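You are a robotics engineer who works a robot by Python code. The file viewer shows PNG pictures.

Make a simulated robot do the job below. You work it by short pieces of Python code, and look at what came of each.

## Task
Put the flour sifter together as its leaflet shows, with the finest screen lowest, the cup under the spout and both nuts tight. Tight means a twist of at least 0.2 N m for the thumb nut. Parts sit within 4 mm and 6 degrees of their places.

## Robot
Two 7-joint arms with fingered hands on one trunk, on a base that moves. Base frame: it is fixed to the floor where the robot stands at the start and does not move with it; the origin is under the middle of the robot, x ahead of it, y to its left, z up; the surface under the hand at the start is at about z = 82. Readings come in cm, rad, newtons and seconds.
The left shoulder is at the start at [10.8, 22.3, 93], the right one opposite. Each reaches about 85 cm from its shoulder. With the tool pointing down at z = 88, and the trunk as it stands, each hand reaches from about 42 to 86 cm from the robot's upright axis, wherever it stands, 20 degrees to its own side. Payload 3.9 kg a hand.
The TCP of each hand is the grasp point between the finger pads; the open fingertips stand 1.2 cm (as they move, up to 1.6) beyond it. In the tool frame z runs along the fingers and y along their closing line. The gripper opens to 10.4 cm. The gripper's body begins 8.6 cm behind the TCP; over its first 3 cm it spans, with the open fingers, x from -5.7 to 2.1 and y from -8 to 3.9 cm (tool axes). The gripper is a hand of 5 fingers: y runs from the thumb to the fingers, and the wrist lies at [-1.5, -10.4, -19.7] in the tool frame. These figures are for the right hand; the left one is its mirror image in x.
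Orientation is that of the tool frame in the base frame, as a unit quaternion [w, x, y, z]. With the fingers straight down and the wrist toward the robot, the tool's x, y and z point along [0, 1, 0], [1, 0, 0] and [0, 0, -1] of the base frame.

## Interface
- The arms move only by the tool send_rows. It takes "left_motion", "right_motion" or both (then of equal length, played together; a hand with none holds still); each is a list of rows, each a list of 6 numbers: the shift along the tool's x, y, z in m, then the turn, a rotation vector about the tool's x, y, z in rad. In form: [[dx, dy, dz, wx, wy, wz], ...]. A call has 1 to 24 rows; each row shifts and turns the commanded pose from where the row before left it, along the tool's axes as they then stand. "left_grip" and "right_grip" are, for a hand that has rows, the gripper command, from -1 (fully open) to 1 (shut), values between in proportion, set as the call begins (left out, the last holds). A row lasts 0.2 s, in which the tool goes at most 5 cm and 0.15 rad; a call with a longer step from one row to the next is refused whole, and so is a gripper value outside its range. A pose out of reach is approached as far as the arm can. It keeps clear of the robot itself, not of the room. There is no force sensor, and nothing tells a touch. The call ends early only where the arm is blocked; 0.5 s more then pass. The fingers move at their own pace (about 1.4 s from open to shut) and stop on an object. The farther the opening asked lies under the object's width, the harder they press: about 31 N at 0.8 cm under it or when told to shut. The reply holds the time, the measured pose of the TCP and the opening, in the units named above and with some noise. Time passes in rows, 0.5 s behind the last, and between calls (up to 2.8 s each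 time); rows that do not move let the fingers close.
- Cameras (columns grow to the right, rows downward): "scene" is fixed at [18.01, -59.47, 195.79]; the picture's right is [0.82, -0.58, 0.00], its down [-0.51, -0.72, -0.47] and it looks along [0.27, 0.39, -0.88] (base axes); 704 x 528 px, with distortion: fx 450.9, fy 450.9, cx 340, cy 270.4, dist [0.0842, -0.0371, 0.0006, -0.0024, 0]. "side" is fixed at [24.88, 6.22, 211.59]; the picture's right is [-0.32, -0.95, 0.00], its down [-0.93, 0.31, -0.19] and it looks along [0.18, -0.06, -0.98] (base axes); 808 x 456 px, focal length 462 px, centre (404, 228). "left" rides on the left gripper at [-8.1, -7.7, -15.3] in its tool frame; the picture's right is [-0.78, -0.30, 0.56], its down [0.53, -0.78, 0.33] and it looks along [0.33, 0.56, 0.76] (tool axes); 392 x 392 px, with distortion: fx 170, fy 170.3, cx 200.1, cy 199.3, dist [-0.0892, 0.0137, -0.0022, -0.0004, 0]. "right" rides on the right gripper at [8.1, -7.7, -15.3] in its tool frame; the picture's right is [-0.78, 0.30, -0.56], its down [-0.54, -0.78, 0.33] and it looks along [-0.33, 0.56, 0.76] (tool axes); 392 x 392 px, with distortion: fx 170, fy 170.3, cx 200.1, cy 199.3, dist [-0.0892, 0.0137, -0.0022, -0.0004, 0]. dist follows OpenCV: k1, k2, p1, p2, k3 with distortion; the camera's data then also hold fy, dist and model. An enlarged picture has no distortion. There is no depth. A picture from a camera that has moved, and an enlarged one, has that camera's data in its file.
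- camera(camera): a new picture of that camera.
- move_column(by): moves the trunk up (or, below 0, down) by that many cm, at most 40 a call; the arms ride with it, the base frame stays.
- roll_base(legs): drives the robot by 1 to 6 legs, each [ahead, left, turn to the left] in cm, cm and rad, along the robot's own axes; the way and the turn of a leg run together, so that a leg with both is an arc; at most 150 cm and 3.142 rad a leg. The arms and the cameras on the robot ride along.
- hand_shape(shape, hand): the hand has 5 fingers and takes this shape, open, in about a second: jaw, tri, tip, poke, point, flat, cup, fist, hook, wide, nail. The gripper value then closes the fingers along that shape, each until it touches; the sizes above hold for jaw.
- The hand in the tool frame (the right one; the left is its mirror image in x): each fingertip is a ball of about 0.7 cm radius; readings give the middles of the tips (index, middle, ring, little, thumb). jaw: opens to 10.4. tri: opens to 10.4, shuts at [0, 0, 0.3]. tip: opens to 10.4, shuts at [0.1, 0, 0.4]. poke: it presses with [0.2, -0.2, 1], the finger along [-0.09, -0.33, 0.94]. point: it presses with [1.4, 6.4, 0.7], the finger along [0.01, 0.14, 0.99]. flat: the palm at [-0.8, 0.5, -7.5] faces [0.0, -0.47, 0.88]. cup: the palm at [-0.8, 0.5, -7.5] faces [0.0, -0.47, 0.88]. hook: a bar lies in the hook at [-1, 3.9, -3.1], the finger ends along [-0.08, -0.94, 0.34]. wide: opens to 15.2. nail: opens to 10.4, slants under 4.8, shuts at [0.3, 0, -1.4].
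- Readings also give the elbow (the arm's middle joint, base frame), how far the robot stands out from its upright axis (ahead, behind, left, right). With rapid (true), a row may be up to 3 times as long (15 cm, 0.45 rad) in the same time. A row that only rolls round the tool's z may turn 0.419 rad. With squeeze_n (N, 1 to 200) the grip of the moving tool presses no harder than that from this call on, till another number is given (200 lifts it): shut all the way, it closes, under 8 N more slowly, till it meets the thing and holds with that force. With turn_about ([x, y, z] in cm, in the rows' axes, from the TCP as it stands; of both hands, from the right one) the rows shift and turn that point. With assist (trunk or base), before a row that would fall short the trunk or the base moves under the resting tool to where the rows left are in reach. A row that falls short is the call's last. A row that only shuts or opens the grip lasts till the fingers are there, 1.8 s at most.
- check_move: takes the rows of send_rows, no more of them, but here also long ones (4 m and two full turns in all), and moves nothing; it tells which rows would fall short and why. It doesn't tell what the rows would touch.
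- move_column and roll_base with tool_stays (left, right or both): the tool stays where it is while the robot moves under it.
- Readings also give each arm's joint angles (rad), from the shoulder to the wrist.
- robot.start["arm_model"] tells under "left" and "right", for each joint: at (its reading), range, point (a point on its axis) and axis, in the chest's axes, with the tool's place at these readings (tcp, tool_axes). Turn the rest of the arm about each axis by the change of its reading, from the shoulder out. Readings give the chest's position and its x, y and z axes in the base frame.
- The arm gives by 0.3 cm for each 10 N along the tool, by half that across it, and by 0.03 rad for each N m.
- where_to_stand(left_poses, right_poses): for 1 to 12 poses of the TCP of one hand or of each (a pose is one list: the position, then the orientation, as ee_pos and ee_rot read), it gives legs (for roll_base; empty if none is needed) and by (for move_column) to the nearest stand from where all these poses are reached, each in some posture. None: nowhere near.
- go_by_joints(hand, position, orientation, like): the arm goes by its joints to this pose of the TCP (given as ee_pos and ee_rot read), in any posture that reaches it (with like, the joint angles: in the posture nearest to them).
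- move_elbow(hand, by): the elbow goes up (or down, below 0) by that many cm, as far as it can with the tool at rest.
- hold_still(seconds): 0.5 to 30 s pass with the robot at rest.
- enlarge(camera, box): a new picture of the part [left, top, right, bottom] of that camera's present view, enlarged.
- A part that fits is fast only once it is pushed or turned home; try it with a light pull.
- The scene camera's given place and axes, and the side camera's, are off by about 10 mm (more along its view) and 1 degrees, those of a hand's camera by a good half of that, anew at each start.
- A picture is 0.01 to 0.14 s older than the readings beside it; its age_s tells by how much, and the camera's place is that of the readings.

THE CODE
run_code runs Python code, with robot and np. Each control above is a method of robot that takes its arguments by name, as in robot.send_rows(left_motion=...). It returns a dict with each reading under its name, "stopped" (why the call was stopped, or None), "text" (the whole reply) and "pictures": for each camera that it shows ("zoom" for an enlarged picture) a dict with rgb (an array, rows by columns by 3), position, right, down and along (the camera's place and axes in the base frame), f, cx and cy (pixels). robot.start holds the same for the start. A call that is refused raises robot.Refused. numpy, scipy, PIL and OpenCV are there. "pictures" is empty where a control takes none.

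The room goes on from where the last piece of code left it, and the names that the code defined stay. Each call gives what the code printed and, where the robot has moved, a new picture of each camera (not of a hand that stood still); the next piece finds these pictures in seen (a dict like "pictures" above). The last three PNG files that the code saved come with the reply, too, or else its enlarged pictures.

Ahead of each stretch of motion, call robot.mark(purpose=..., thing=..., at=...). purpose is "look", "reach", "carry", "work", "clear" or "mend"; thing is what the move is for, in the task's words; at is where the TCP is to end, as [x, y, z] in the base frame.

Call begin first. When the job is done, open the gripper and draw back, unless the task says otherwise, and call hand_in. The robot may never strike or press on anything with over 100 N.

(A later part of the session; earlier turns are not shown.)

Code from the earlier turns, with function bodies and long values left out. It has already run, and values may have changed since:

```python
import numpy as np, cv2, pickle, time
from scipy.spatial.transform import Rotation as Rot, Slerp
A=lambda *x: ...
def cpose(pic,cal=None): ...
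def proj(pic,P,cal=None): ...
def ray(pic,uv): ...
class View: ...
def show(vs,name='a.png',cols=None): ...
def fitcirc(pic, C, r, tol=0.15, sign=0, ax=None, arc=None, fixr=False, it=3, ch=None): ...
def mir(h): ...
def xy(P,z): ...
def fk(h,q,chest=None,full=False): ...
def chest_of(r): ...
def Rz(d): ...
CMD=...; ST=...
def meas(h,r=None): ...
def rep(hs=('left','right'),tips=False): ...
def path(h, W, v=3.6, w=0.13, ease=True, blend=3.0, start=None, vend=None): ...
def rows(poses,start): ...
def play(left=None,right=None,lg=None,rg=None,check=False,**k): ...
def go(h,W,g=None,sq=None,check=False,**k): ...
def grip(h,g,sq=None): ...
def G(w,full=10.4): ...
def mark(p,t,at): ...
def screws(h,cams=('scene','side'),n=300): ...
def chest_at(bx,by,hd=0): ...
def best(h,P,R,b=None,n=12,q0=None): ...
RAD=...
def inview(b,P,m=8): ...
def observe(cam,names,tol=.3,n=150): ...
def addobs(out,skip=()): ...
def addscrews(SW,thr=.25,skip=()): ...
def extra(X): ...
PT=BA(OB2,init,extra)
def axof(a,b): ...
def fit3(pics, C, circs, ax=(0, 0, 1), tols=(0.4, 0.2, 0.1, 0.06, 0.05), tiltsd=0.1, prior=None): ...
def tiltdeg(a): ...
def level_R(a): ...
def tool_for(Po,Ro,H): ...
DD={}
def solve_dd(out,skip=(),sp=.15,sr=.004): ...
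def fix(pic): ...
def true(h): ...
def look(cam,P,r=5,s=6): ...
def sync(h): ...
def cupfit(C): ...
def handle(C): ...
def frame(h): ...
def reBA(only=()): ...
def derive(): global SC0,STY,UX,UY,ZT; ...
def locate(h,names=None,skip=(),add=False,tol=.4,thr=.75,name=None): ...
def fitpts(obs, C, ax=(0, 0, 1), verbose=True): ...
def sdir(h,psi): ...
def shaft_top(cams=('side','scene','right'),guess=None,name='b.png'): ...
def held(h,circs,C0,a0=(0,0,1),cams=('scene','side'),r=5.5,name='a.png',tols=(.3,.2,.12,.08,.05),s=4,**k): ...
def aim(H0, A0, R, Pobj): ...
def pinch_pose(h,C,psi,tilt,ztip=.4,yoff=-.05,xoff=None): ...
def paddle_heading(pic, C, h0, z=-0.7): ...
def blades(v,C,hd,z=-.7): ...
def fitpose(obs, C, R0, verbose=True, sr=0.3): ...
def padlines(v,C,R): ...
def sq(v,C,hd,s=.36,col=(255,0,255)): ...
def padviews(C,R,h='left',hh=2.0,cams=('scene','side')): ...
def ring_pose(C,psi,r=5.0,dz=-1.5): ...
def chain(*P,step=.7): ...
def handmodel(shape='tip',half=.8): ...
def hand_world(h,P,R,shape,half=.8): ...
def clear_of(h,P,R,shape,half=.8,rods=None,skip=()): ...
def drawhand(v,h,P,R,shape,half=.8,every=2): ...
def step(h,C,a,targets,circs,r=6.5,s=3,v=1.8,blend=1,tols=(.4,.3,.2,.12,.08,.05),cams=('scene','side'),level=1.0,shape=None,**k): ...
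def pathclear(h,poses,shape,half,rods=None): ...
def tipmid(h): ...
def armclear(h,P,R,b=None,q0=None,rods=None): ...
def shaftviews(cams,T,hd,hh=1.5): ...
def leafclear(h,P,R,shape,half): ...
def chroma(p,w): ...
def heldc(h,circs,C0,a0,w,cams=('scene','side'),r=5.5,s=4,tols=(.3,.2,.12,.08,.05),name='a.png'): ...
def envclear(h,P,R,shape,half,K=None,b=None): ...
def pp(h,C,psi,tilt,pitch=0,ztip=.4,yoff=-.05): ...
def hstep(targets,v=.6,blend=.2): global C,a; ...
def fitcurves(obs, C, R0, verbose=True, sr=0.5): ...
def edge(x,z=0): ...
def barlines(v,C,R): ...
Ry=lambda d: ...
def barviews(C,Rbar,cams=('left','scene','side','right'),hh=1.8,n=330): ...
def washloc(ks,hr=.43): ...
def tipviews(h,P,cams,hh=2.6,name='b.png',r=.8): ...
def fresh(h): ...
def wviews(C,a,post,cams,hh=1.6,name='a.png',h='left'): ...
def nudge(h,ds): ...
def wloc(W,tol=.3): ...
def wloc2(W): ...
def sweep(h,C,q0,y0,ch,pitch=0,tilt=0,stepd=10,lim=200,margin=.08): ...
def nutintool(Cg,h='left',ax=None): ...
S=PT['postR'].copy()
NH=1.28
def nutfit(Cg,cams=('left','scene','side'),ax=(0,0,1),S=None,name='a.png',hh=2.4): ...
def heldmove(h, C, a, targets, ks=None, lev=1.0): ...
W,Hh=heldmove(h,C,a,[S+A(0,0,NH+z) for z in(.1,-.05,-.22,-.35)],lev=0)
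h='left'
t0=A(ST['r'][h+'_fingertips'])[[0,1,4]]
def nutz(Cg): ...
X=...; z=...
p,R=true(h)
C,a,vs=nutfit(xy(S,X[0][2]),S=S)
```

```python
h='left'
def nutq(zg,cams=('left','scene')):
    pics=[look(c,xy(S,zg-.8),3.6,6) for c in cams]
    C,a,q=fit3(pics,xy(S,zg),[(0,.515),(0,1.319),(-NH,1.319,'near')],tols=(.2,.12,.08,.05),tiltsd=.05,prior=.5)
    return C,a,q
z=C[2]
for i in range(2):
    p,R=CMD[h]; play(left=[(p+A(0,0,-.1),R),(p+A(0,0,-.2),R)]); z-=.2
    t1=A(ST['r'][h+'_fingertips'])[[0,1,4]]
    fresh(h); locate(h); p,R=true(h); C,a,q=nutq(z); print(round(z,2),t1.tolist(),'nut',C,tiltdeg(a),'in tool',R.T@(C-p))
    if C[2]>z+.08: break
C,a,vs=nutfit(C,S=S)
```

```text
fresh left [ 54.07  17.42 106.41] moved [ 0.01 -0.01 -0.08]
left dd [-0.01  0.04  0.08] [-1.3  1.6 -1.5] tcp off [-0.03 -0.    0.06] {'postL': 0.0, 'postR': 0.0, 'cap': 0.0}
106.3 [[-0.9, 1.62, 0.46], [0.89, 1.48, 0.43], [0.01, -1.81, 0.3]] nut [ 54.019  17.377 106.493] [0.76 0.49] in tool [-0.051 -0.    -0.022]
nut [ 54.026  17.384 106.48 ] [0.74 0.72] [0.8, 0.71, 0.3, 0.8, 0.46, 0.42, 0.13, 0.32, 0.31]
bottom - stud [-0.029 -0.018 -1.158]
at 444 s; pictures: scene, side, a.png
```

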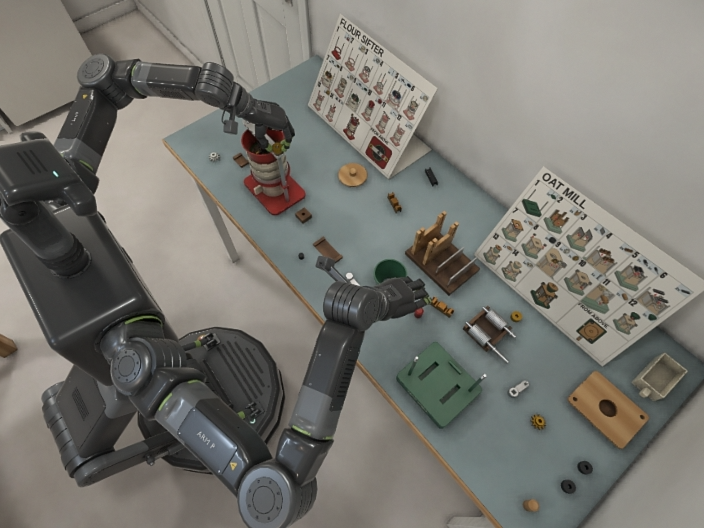

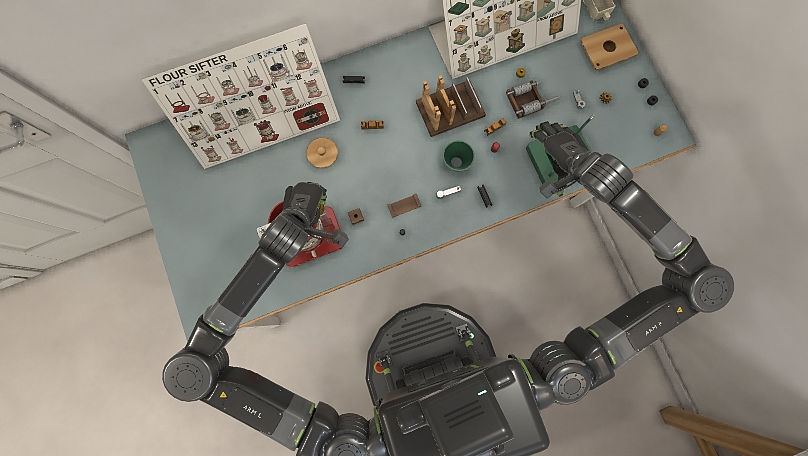

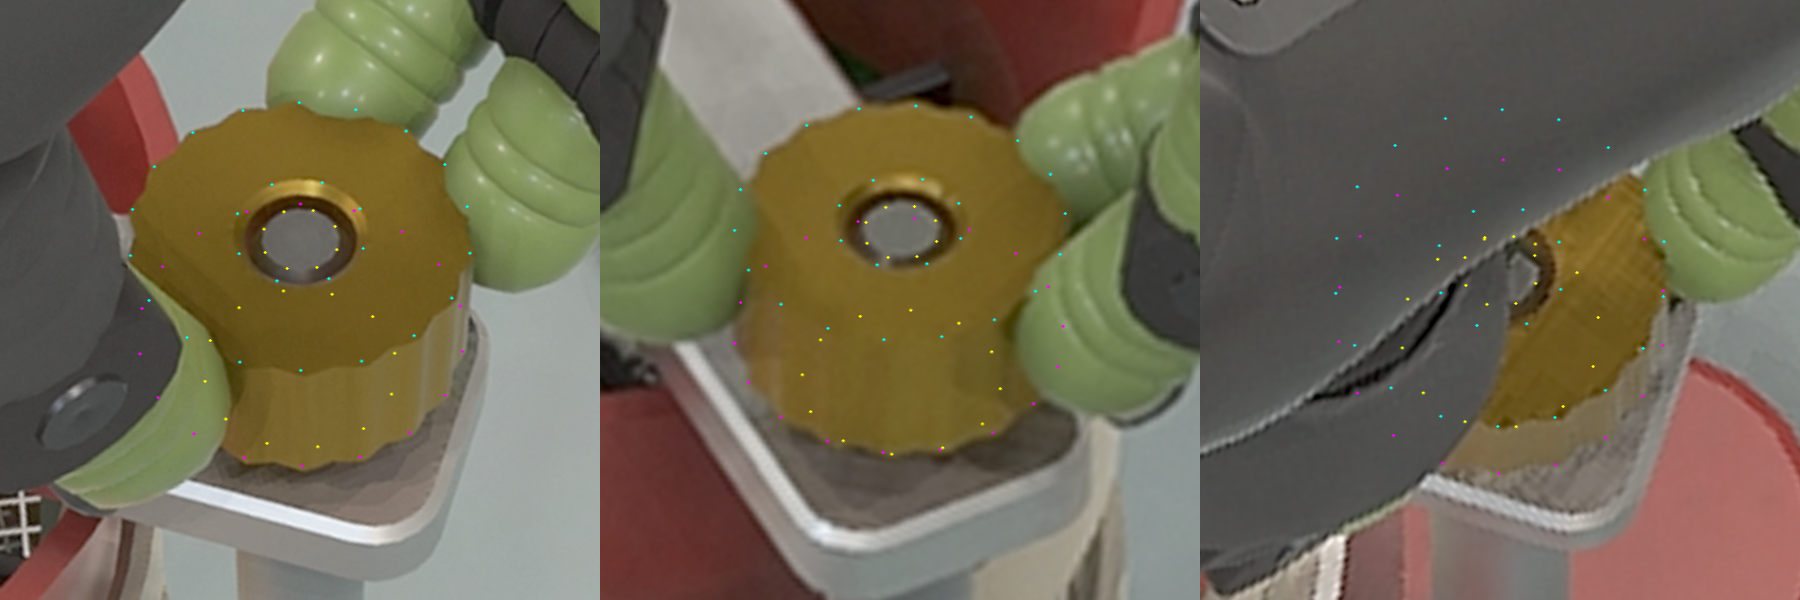

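```python
h='left'
def yawof(R): return np.degrees(np.arctan2(R[1,1],R[0,1]))
def turnposes(h,H,deg,dz=0,w=.25,start=None,ramp=3):
    p,R=start or CMD[h]; c=p+R@H; tot=abs(np.radians(deg)); n=int(np.ceil(tot/w))+ramp-1
    sp=np.minimum(1,np.minimum((np.arange(n)+1)/ramp,(n-np.arange(n))/ramp)); u=np.cumsum(sp)/sp.sum()
    return [(c+A(0,0,dz*k)-Rz(deg*k)@R@H,Rz(deg*k)@R) for k in u]
Hn=A(-.04,0,0)
print(yawof(CMD[h][1]))
W=turnposes(h,Hn,-105,-.04,.2); print(len(W),play(left=W,check=True))
play(left=W); rep([h],True); fresh(h); locate(h)
p,R=true(h); C,a,vs=nutfit(xy(S,106.45),S=S); print('nut in tool',R.T@(C-p))
```

```text
-25.012490933718457
12 every row is in reach
left fingertips at the last pose, as now bent (base frame): [[52.4, 16.7, 106.0], [53.8, 15.6, 106.0], [56.3, 16.3, 112.9], [57.2, 15.6, 113.4], [55.2, 18.7, 106.0]]
left [ 53.96  17.29 106.6 ] err [ 0.07 -0.06  0.31] [-8.1  2.3 -6.1] w 2.01 q [ 1.71  0.41 -1.24  0.86  2.1  -1.96 -1.59] elbow [ 34.  36. 117.]
  tips [[-0.9, 1.62, 0.46], [0.92, 1.49, 0.31], [2.45, -0.59, -6.53], [3.67, -0.51, -7.0], [-0.15, -1.88, 0.32]]
t 446.9 base [0.99, 1.75, -0.002] chest [0.23, 1.92, 114.16]
fresh left [ 54.22  17.34 106.31] moved [ 0.26  0.05 -0.29]
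left NOT LOCATED
nut [ 53.953  17.231 106.439] [-13.35  -4.41] [0.07, 0.02, 0.01, 0.27, 0.39, 0.17, 0.26, 0.18, 0.23]
bottom - stud [ 0.209 -0.059 -1.161]
nut in tool [-0.126  0.261 -0.126]
at 447 s; pictures: scene, left, side, a.png
```

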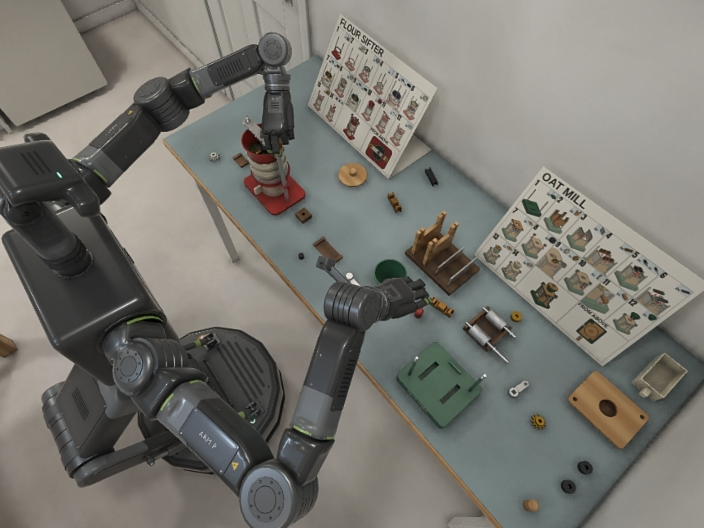

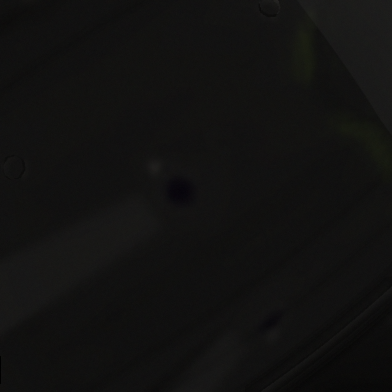

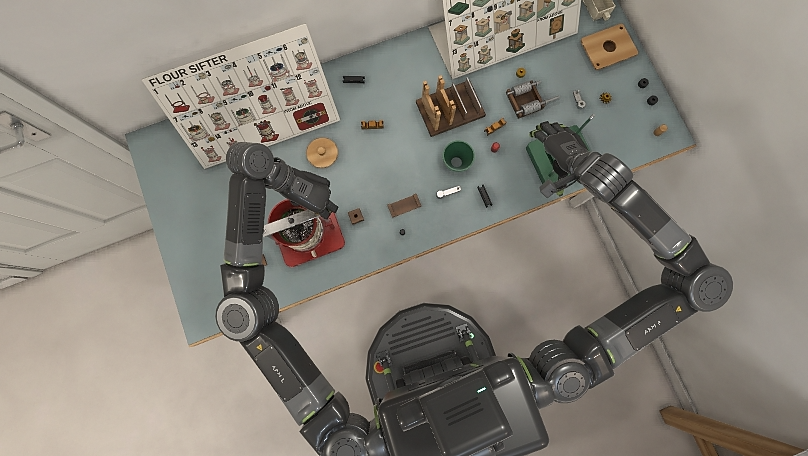

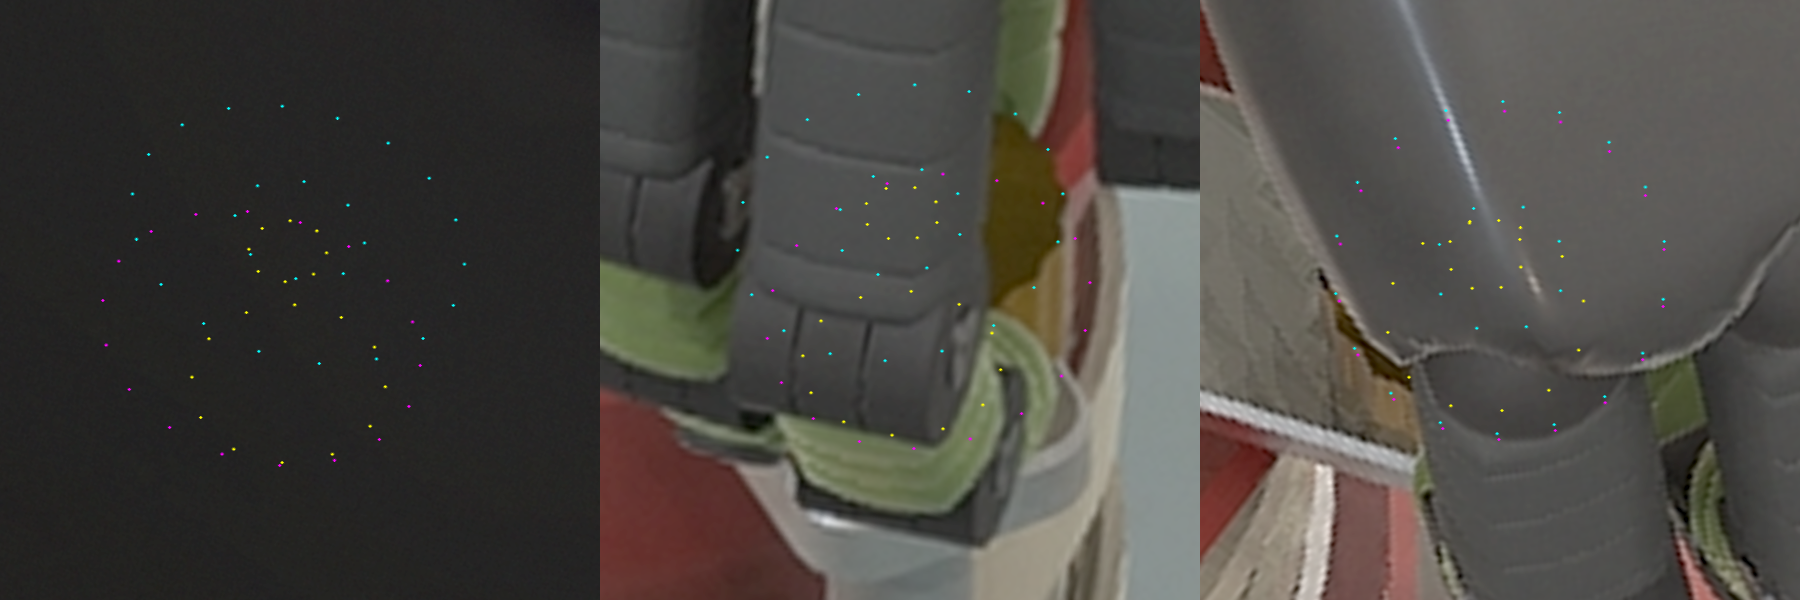

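```python
h='left'
p,R=CMD[h]; print(yawof(R))
W=[(p,R)]+turnposes(h,Hn,240,+.12,.38); print(len(W)); print(play(left=W,check=True))
play(left=W,lg=G(3.3)); rep([h],True); fresh(h); locate(h)
p,R=true(h); C,a,vs=nutfit(xy(S,106.45),S=S); print('nut in tool',R.T@(C-p))
```

```text
-130.01249093371848
15
every row is in reach
left fingertips at the last pose, as now bent (base frame): [[54.3, 19.2, 106.1], [52.7, 18.5, 106.2], [52.0, 16.0, 113.0], [50.9, 15.6, 113.5], [54.8, 15.6, 106.1]]
left [ 54.18  17.64 106.47] err [0.35 0.28 0.06] [-3.7  7.3 -1.3] w 3.29 q [ 2.16  0.1  -2.19  1.04  1.99 -2.01  2.58] elbow [ 33.  26. 129.]
  tips [[-0.88, 2.31, 0.39], [0.81, 2.37, 0.4], [2.53, -0.78, -5.53], [3.57, -0.78, -6.12], [0.01, -2.53, 0.3]]
t 451.4 base [0.99, 1.75, -0.002] chest [0.31, 1.95, 114.08]
fresh left [ 54.28  17.38 106.26] moved [ 0.1  -0.26 -0.21]
left dd [-0.18  0.05  0.13] [0.9 2.3 0. ] tcp off [-0.21  0.06  0.16] {'postR': 0.0}
nut [ 54.042  17.391 106.427] [-0.52  0.41] [0.83, 0.63, 0.36, 0.97, 0.84, 0.38, 0.1, 0.04, 0.03]
bottom - stud [ 0.015 -0.005 -1.211]
nut in tool [ 0.041 -0.037 -0.012]
at 451 s; pictures: scene, left, side, a.png
```

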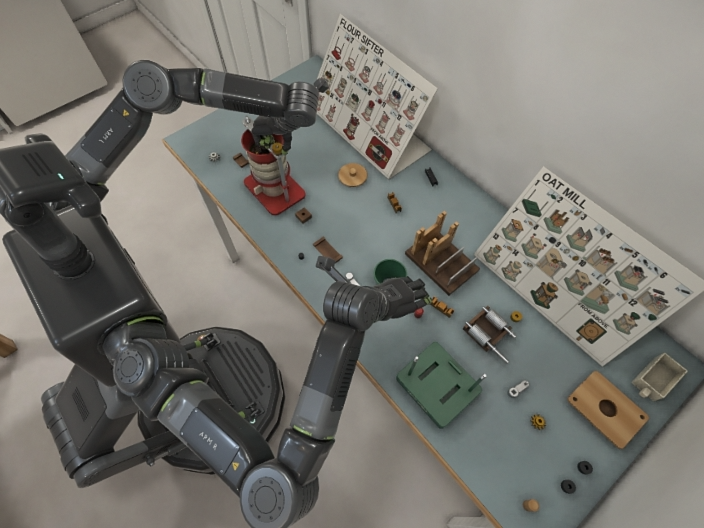

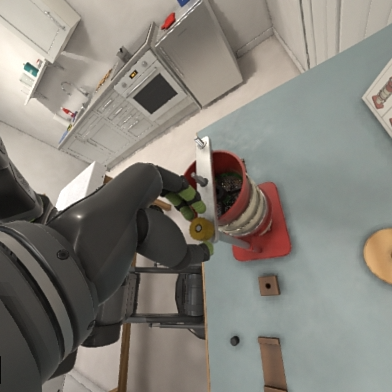

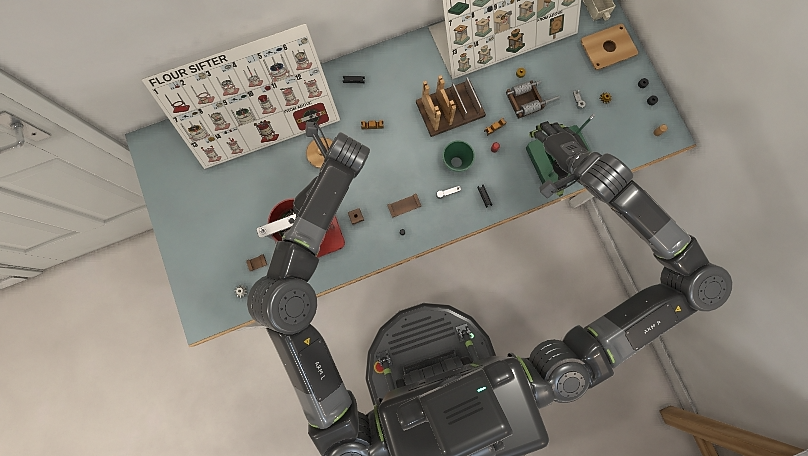

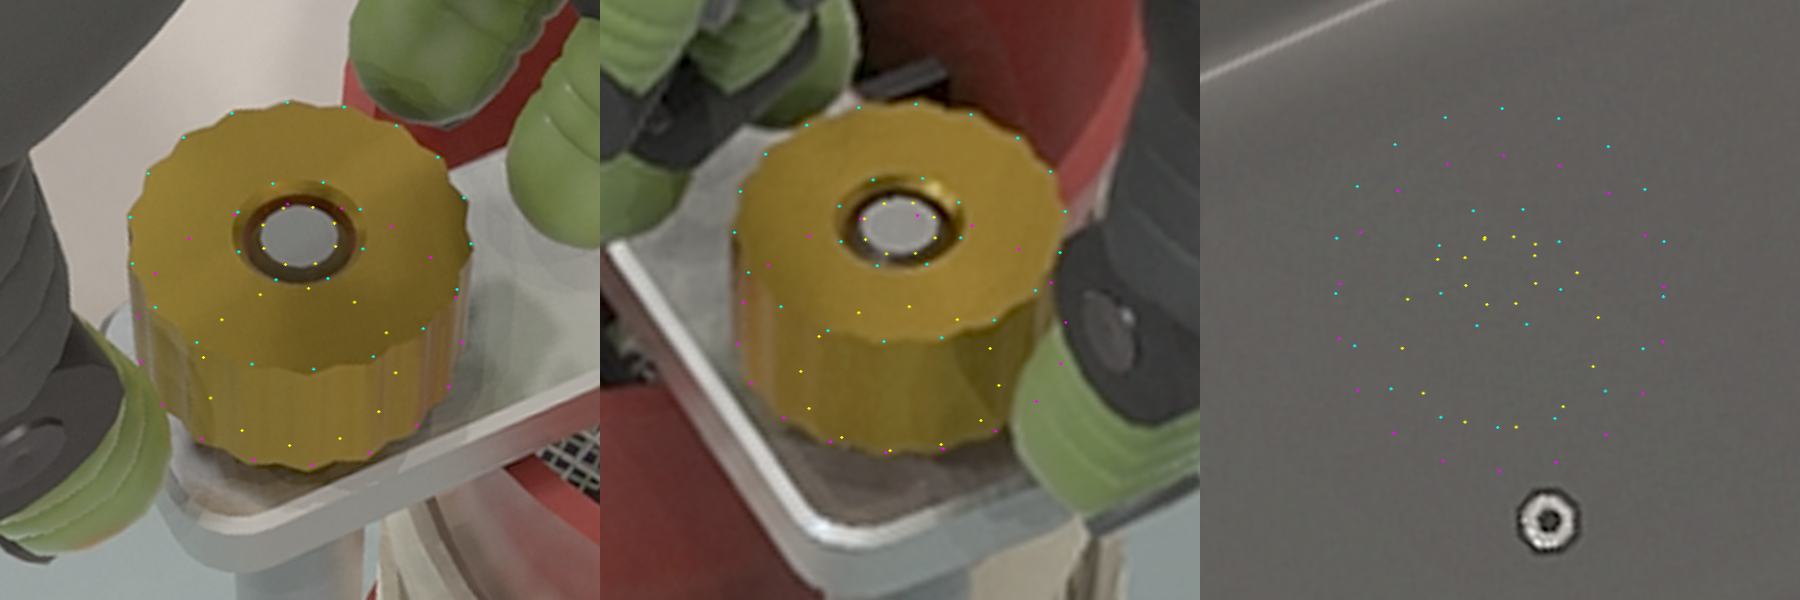

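```python
h='left'
def camgap(h):
    r=ST['r']; P,T,pts,axs=fk(h,A(r[h+'_joint angles']),chest_of(r),True); c=P+T@(mir(h)*A(8.1,-7.7,-15.3)); a,b=pts[3],pts[5]
    t=np.clip((c-a)@(b-a)/((b-a)@(b-a)),0,1); return round(float(np.linalg.norm(c-a-t*(b-a))),1)
def stroke(deg,dz,sq=8,w=.3,back=None,pre=None):
    h='left'; p,R=CMD[h]
    if pre is not None: p=p+A(pre)
    W=[(p,R)]+turnposes(h,Hn,-deg,dz,w,start=(p,R))
    if pre is not None: play(left=[(p,R)])
    play(left=W,lg=1,squeeze_n=sq); rep([h],True); print('cam gap',camgap(h))
    if back is not None:
        W=[CMD[h]]+turnposes(h,Hn,back,0,.38); play(left=W,lg=G(3.3)); rep([h],True)
def nutcheck(zg,cams=('left','scene')):
    h='left'; fresh(h); locate(h); p,R=true(h); C,a,vs=nutfit(xy(S,zg),cams=cams,S=S); print('nut in tool',R.T@(C-p),'yaw',round(yawof(R)))
    return C,R.T@(C-p),R
mark('work','first thumb nut',CMD[h][0])
stroke(190,-.1,back=187)
C,Hc,R=nutcheck(106.32)
```

```text
left [ 54.08  17.35 106.52] err [ 0.18 -0.04  0.21] [-5.7  4.3 -4.4] w 1.93 q [ 1.96  0.75 -1.68  1.4   2.23 -1.21 -0.8 ] elbow [ 29.  45. 121.]
  tips [[-0.96, 1.6, 0.42], [0.73, 1.56, 0.41], [2.47, -0.37, -6.54], [3.74, -0.56, -7.02], [0.05, -2.01, 0.35]]
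t 455.3 base [0.99, 1.75, -0.002] chest [0.27, 2.04, 113.68]
cam gap 9.4
left [ 54.07  17.42 106.45] err [0.25 0.05 0.14] [ 2.5  2.6 -3.6] w 3.25 q [ 2.19  0.09 -2.22  1.08  2.   -1.97  2.54] elbow [ 32.  26. 130.]
  tips [[-0.94, 2.26, 0.34], [0.77, 2.23, 0.46], [2.52, -0.67, -5.45], [3.63, -0.77, -6.24], [0.03, -2.38, 0.31]]
t 459.0 base [0.99, 1.75, -0.002] chest [0.2, 1.93, 114.09]
fresh left [ 54.21  17.23 106.14] moved [ 0.14 -0.19 -0.31]
left dd [-0.13  0.1   0.19] [-0.4  2.1 -5.3] tcp off [-0.14  0.15  0.21] {'postL': 0.01, 'postR': 0.01}
nut [ 54.05   17.388 106.357] [-0.18  0.62] [0.89, 0.61, 0.31, 0.91, 0.79, 0.4]
bottom - stud [ 0.016 -0.012 -1.281]
nut in tool [ 0.02   0.021 -0.012] yaw 106
at 459 s; pictures: scene, left, side, a.png
```

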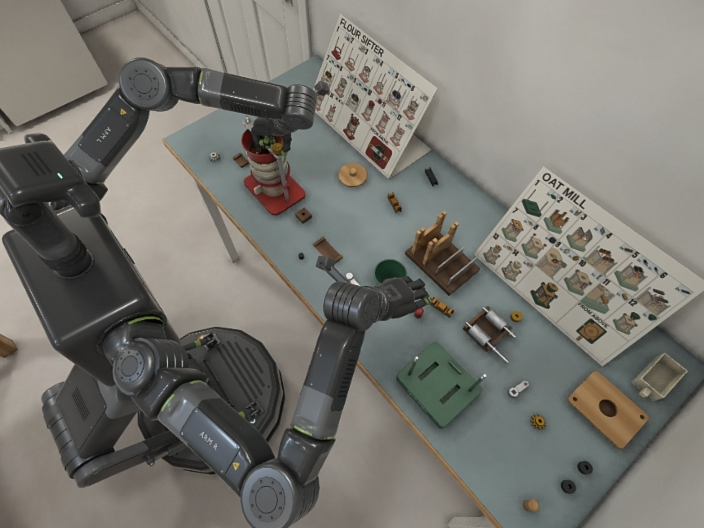

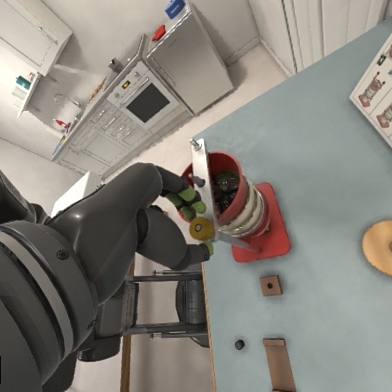

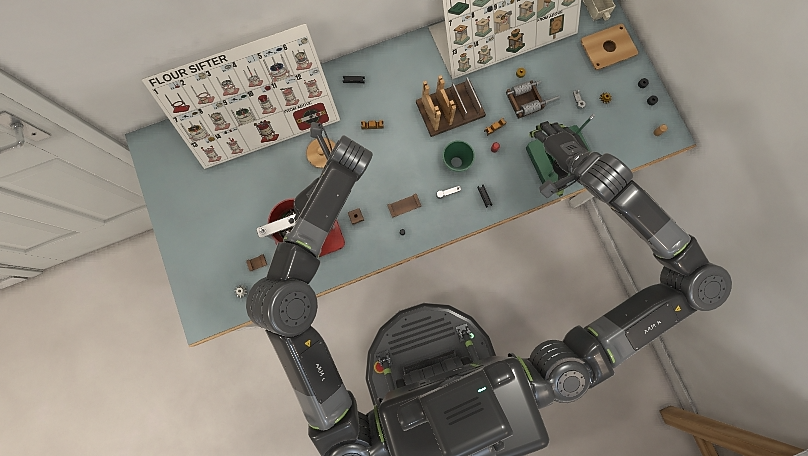

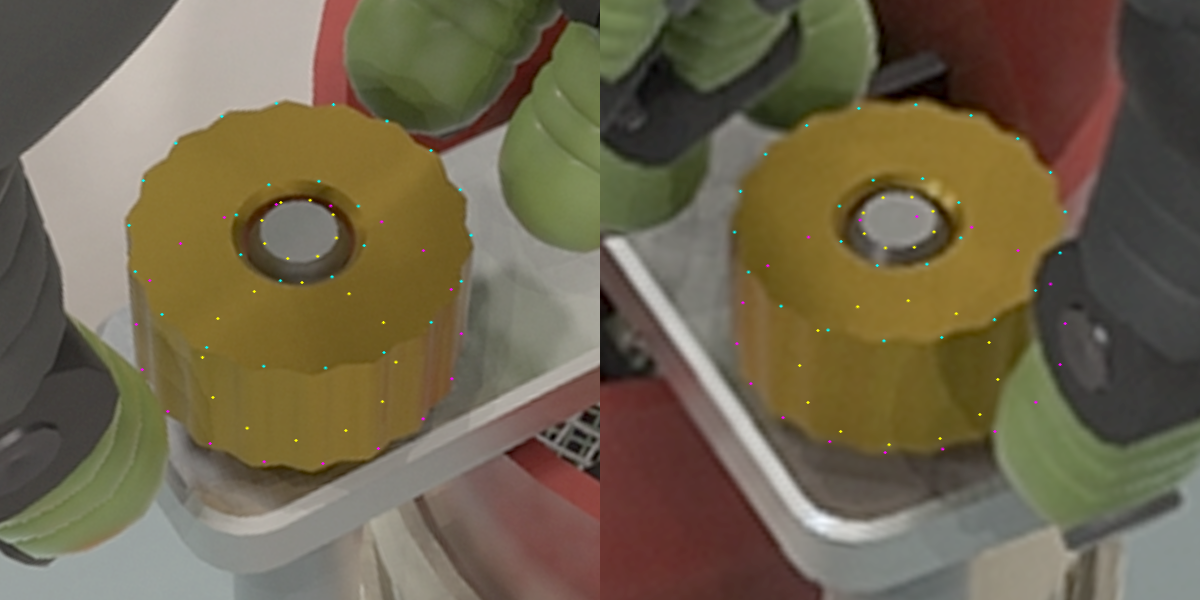

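```python
z=C[2]
for i in range(5):
    stroke(195,-.065,back=195)
    C,Hc,R=nutcheck(z-.068); print('#### drop',round(z-C[2],3)); 
    dz=z-C[2]; z=C[2]
    if dz<.03 or np.abs(Hc[:2]).max()>.2 or abs(Hc[2])>.15: break
```

```text
left [ 54.15  17.41 106.23] err [ 0.25  0.03 -0.01] [ 0.5 -6.4 -2.8] w 2.01 q [ 1.9   0.71 -1.65  1.33  2.27 -1.29 -0.96] elbow [ 29.  44. 121.]
  tips [[-0.9, 1.57, 0.31], [0.94, 1.6, 0.43], [2.5, -0.47, -6.59], [3.68, -0.67, -7.0], [0.03, -1.82, 0.34]]
t 462.9 base [0.99, 1.75, 0.0] chest [0.08, 2.07, 114.52]
cam gap 8.4
left [ 54.16  17.44 106.34] err [0.34 0.07 0.1 ] [ 0.5  2.3 -5.5] w 3.31 q [ 2.17  0.09 -2.23  1.08  2.   -1.96  2.54] elbow [ 33.  26. 130.]
  tips [[-0.83, 2.3, 0.46], [0.92, 2.47, 0.4], [2.5, -0.71, -5.6], [3.65, -0.97, -6.22], [-0.04, -2.46, 0.31]]
t 466.9 base [0.99, 1.75, -0.002] chest [0.06, 1.9, 114.68]
fresh left [ 54.21  17.34 106.09] moved [ 0.05 -0.1  -0.25]
left dd [-0.14  0.03  0.11] [ 0.6  2.  -0.1] tcp off [-0.17  0.04  0.14] {'postL': 0.0, 'postR': 0.0}
nut [ 54.044  17.39  106.294] [-0.2   0.35] [0.99, 0.62, 0.33, 0.93, 0.79, 0.38]
bottom - stud [ 0.01  -0.004 -1.345]
nut in tool [-0.008  0.005 -0.067] yaw 107
#### drop 0.064
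left [ 54.2   17.47 106.26] err [0.3  0.09 0.08] [-1.8  5.6 -3. ] w 1.93 q [ 1.91  0.7  -1.67  1.32  2.29 -1.29 -0.97] elbow [ 29.  44. 122.]
  tips [[-0.92, 1.68, 0.38], [0.84, 1.65, 0.4], [2.5, -0.47, -6.49], [3.64, -0.56, -7.05], [-0.02, -1.8, 0.32]]
t 470.9 base [0.99, 1.75, 0.0] chest [0.04, 2.03, 114.75]
cam gap 8.4
left [ 54.16  17.47 106.24] err [0.34 0.1  0.06] [ 0.6  2.3 -1.6] w 3.15 q [ 2.16  0.1  -2.2   1.08  1.98 -1.97  2.55] elbow [ 33.  26. 130.]
  tips [[-0.9, 2.35, 0.42], [0.76, 2.42, 0.48], [2.49, -0.69, -5.48], [3.62, -0.87, -6.18], [-0.03, -2.55, 0.32]]
t 474.8 base [0.99, 1.75, -0.002] chest [0.21, 1.97, 114.65]
fresh left [ 54.31  17.34 106.02] moved [ 0.15 -0.13 -0.22]
left dd [-0.17  0.09  0.16] [ 1.3  2.4 -0.1] tcp off [-0.2   0.11  0.19] {'postR': 0.0}
nut [ 54.045  17.39  106.229] [0.03 0.42] [1.0, 0.68, 0.32, 0.79, 0.81, 0.36]
bottom - stud [ 0.006 -0.006 -1.41 ]
nut in tool [ 0.08  -0.04  -0.017] yaw 107
#### drop 0.065
left [ 54.18  17.51 106.11] err [ 0.28  0.13 -0.  ] [ 2.4 -0.4 -6.9] w 2.03 q [ 1.89  0.71 -1.64  1.33  2.26 -1.3  -0.96] elbow [ 29.  45. 121.]
  tips [[-0.94, 1.66, 0.43], [0.88, 1.79, 0.45], [2.66, -0.61, -6.54], [3.66, -0.61, -7.06], [0.15, -1.8, 0.27]]
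t 479.1 base [0.99, 1.75, 0.0] chest [-0.1, 2.06, 114.74]
cam gap 8.4
left [ 54.13  17.51 106.08] err [ 0.31  0.14 -0.03] [ 3.1 -1.3 -3.6] w 3.28 q [ 2.15  0.1  -2.19  1.08  1.96 -1.98  2.56] elbow [ 33.  26. 130.]
  tips [[-0.87, 2.36, 0.41], [0.87, 2.44, 0.41], [2.55, -0.71, -5.56], [3.57, -0.77, -6.26], [0.03, -2.37, 0.26]]
t 483.0 base [0.99, 1.75, -0.002] chest [-0.03, 1.9, 114.56]
fresh left [ 54.31  17.43 105.9 ] moved [ 0.18 -0.08 -0.18]
left dd [-0.16  0.03  0.11] [0.7 2.1 0.2] tcp off [-0.2   0.04  0.14] {'postR': 0.0}
nut [ 54.043  17.39  106.165] [-0.12  0.4 ] [0.74, 0.63, 0.2, 0.77, 0.84, 0.4]
bottom - stud [ 0.008 -0.005 -1.474]
nut in tool [ 0.093 -0.052 -0.129] yaw 107
#### drop 0.064
left [ 54.01  17.29 106.06] err [ 0.11 -0.09  0.01] [ 0.5 -6.4 -4.8] w 1.83 q [ 1.91  0.71 -1.66  1.33  2.27 -1.28 -0.96] elbow [ 29.  44. 121.]
  tips [[-0.88, 1.56, 0.4], [0.9, 1.64, 0.5], [2.51, -0.43, -6.5], [3.71, -0.53, -7.09], [-0.04, -1.89, 0.32]]
t 486.9 base [0.98, 1.75, 0.0] chest [0.04, 1.95, 114.54]
cam gap 8.5
left [ 54.11  17.51 105.88] err [ 0.29  0.14 -0.17] [ 3.2 -1.3 -1.6] w 3.34 q [ 2.15  0.11 -2.18  1.08  1.96 -1.98  2.56] elbow [ 33.  26. 130.]
  tips [[-0.98, 2.44, 0.43], [0.94, 2.41, 0.36], [2.52, -0.67, -5.57], [3.65, -0.92, -6.2], [0.0, -2.54, 0.34]]
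t 491.2 base [0.99, 1.75, -0.002] chest [0.04, 1.89, 114.45]
fresh left [ 54.33  17.35 105.74] moved [ 0.22 -0.16 -0.14]
left dd [-0.17  0.07  0.14] [ 1.1  2.3 -0. ] tcp off [-0.2   0.08  0.17] {'postR': 0.01}
nut [ 54.051  17.385 106.099] [-0.22  0.62] [0.93, 0.63, 0.38, 0.84, 0.79, 0.3]
bottom - stud [ 0.018 -0.015 -1.54 ]
nut in tool [ 0.087 -0.015 -0.182] yaw 107
#### drop 0.066
at 491 s; pictures: scene, left, side, a.png
```

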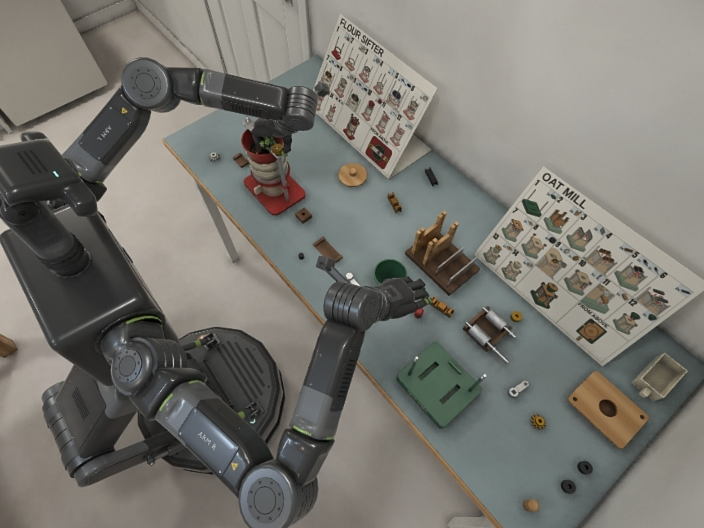

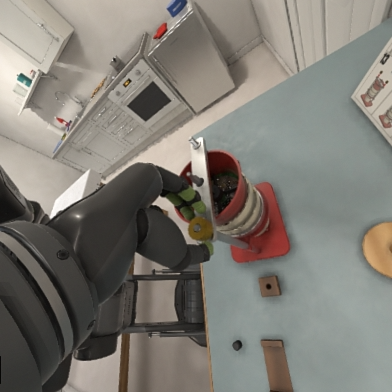

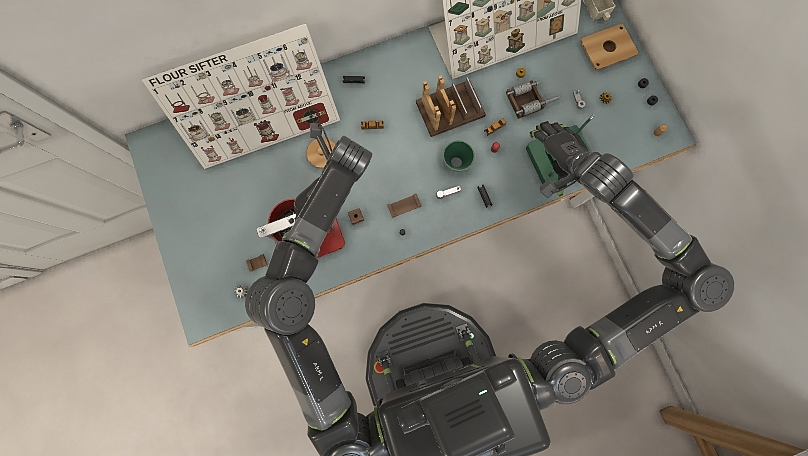

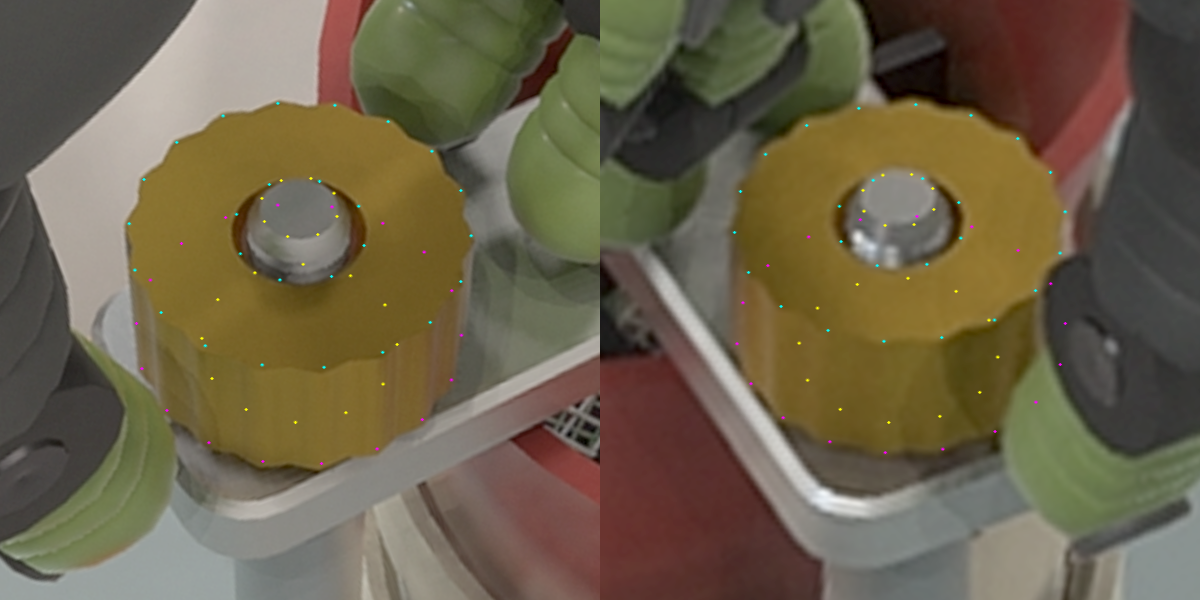

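```python
def stroke2(deg,dz,sq=8,w=.3,back=None,corr=A(0,0,0)):
    h='left'; p,R=CMD[h]
    play(left=[(p,R)]+turnposes(h,Hn,-deg,dz,w),lg=1,squeeze_n=sq); r=ST['r']
    print('end: err',np.round(meas(h)[0]-CMD[h][0],2),'rot',np.round(Rot.from_matrix(meas(h)[1]@CMD[h][1].T).as_rotvec()*1000,1),'tips',A(r[h+'_fingertips'])[[0,1,4]].tolist(),'gap',camgap(h))
    if back is not None:
        W=turnposes(h,Hn,back,0,.38); n=len(W)
        W=[CMD[h]]+[(P+corr*min(1,(i+1)/4),R) for i,(P,R) in enumerate(W)]
        play(left=W,lg=G(3.3))
import io,contextlib
def quietcheck(z):
    with contextlib.redirect_stdout(io.StringIO()): C,Hc,R=nutcheck(z)
    print('nut',np.round(C,3),'in tool',np.round(Hc,2)); return C,Hc,R
z=C[2]
for i in range(3):
    want=A(0,0,-.02) if i<2 else A(0,0,0)
    corr=R@(Hc+A(0,0,.065)-want); corr[:2]*=.7; corr[2]=np.clip(corr[2],-.07,.15); print('corr',corr)
    stroke2(195,0,back=195,corr=corr)
    C,Hc,R=quietcheck(z-.06); dz=z-C[2]; z=C[2]; print('#### drop',round(dz,3))
    if dz<.05 or np.abs(Hc[:2]).max()>.2 or abs(Hc[2])>.2: break
```

```text
corr [-0.053 -0.029  0.099]
end: err [ 0.07  0.07 -0.18] rot [  0.6 -12.4  -4.8] tips [[-0.9, 1.52, 0.38], [0.97, 1.42, 0.45], [0.07, -1.69, 0.25]] gap 8.5
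nut [ 54.132  17.357 105.989] in tool [ 0.   -0.02 -0.2 ]
#### drop 0.11
at 499 s; pictures: scene, side, a.png
```

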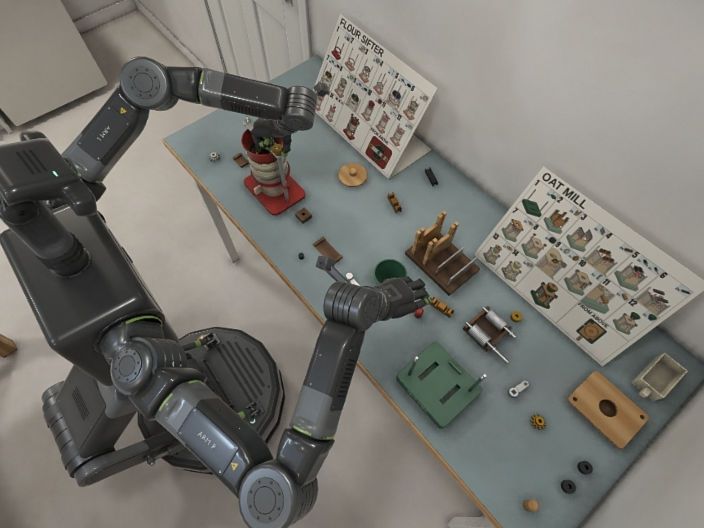

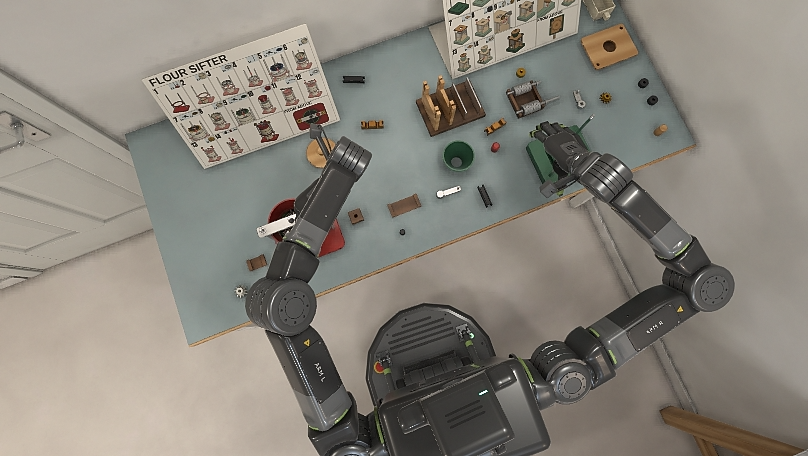

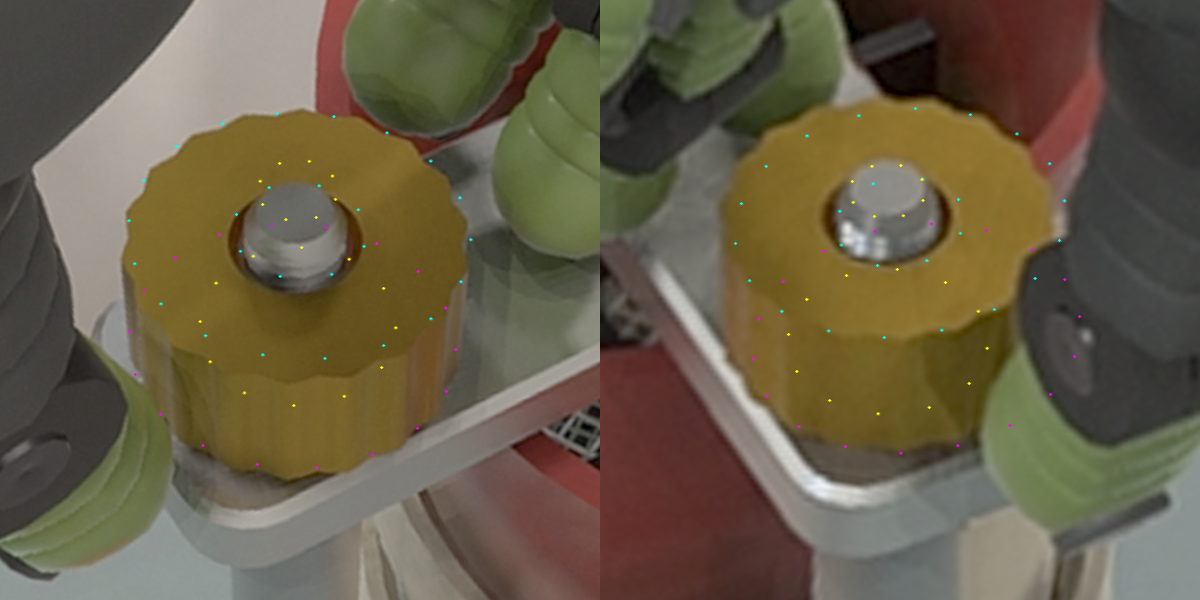

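```python
def nutcheck2(zg,S,other,h='left',name='a.png'):
    pc=look('scene',xy(S,zg),3.6,6)
    def zray(P):
        p0,d=ray(pc,proj(pc,P)); s=((S[:2]-p0[:2])@d[:2])/(d[:2]@d[:2]); X=p0+s*d; return X
    c,r,rms,inl=fitcirc(pc,xy(S,zg),1.319,.12); X=zray(c)
    cs,rs,_,inls=fitcirc(pc,S,.3,.06); Xs=zray(cs)
    Cn=xy(S,X[2])
    with contextlib.redirect_stdout(io.StringIO()):
        fresh(h); DD.pop(h,None)
        pl=look(h,Cn,4,6); pl.pop('dd',None); bb=None
        for dx in(-.25,0,.25):
            for dy in(-.25,0,.25):
                f=fitcirc(pl,Cn+A(dx,dy,0),1.319,.15)
                if abs(f[1]-1.319)<.04 and (bb is None or f[3]-f[2]*5>bb[3]-bb[2]*5): bb=f
        p,R=meas(h); a=R.T@(cpose(pl)[0]-p); b=R.T@(bb[0]-p); Hs=a+(b-a)*1.319/bb[1]
        PT['_n']=Cn; o,_=observe(h,[other],.5); o={k:x for k,x in o.items() if x[5]>.6 and abs(x[4]-RAD[k])<.03}; o['_n']=(pl,proj(pl,bb[0]),.02); solve_dd(o)
    p,R=true(h); Hc=R.T@(Cn-p)
    print('nut z %.3f (r %.3f inl %.2f, off %.2f) stud z %.3f (inl %.2f) | in tool'%(X[2],r,inl,np.linalg.norm((X-S)[:2]),Xs[2],inls),np.round(Hc,2),'by size',np.round(Hs,2),list(o))
    vs=[View(x,Cn-A(0,0,.7),2.4,600,'cam',1.4).circ(Cn,1.32,dots=18).circ(Cn,.515,dots=8).circ(S,.3,(255,255,0),dots=8) for x in (pl,pc)]; show(vs,name)
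    return Cn,.5*(Hc+Hs),R
C,Hc,R=nutcheck2(106.03,S,'postL')
```

```text
nut z 106.053 (r 1.321 inl 0.73, off 0.01) stud z 106.393 (inl 0.96) | in tool [-0.03 -0.1  -0.19] by size [-0.04 -0.11 -0.2 ] ['postL', '_n']
at 499 s; pictures: a.png
```

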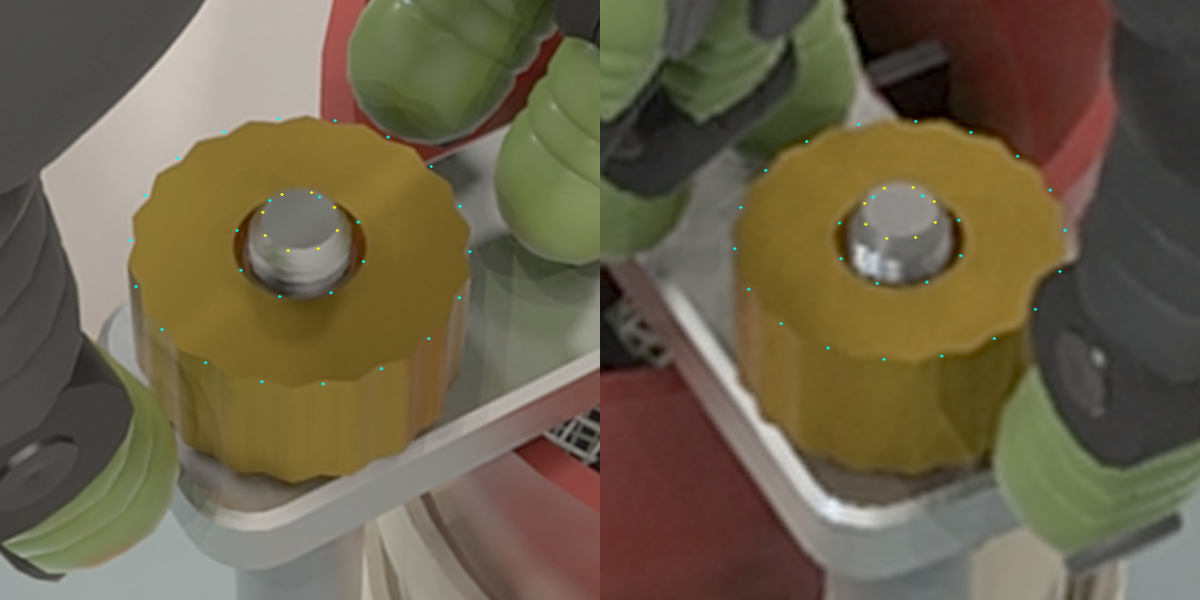

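```python
h='left'
p,Rm=CMD[h]; dv=R@(Hc-A(-.02,-.03,.02)); print(dv)
play(left=[(p+dv,Rm)])
C,Hc,R=nutcheck2(106.05,S,'postL')
stroke2(195,0,back=195,corr=A(0,0,0))
C,Hc,R=nutcheck2(105.99,S,'postL'); rep([h],True)
```

```text
[ 0.045 -0.066  0.215]
nut z 106.055 (r 1.320 inl 0.78, off 0.01) stud z 106.394 (inl 0.93) | in tool [0.02 0.01 0.02] by size [0.02 0.   0.03] ['postL', '_n']
end: err [ 0.38  0.19 -0.1 ] rot [-1.7 -0.4  5.1] tips [[-0.86, 1.71, 0.37], [0.75, 1.64, 0.51], [0.16, -1.81, 0.2]] gap 8.5
nut z 106.014 (r 1.319 inl 0.77, off 0.01) stud z 106.392 (inl 0.94) | in tool [ 0.1  -0.04  0.1 ] by size [ 0.04 -0.1   0.  ] ['postL', '_n']
left [ 54.179  17.309 106.046] err [ 0.36  0.04 -0.32] [ 6.2 -3.3 -0.6] w 3.4 q [ 2.16  0.1  -2.2   1.08  1.97 -1.97  2.56] elbow [ 33.  26. 130.]
  tips [[-0.93, 2.41, 0.42], [0.78, 2.44, 0.43], [2.48, -0.72, -5.52], [3.64, -0.79, -6.23], [0.02, -2.39, 0.26]]
t 507.2 base [0.99, 1.75, -0.002] chest [0.08, 1.89, 114.56]
at 507 s; pictures: scene, side, a.png
```

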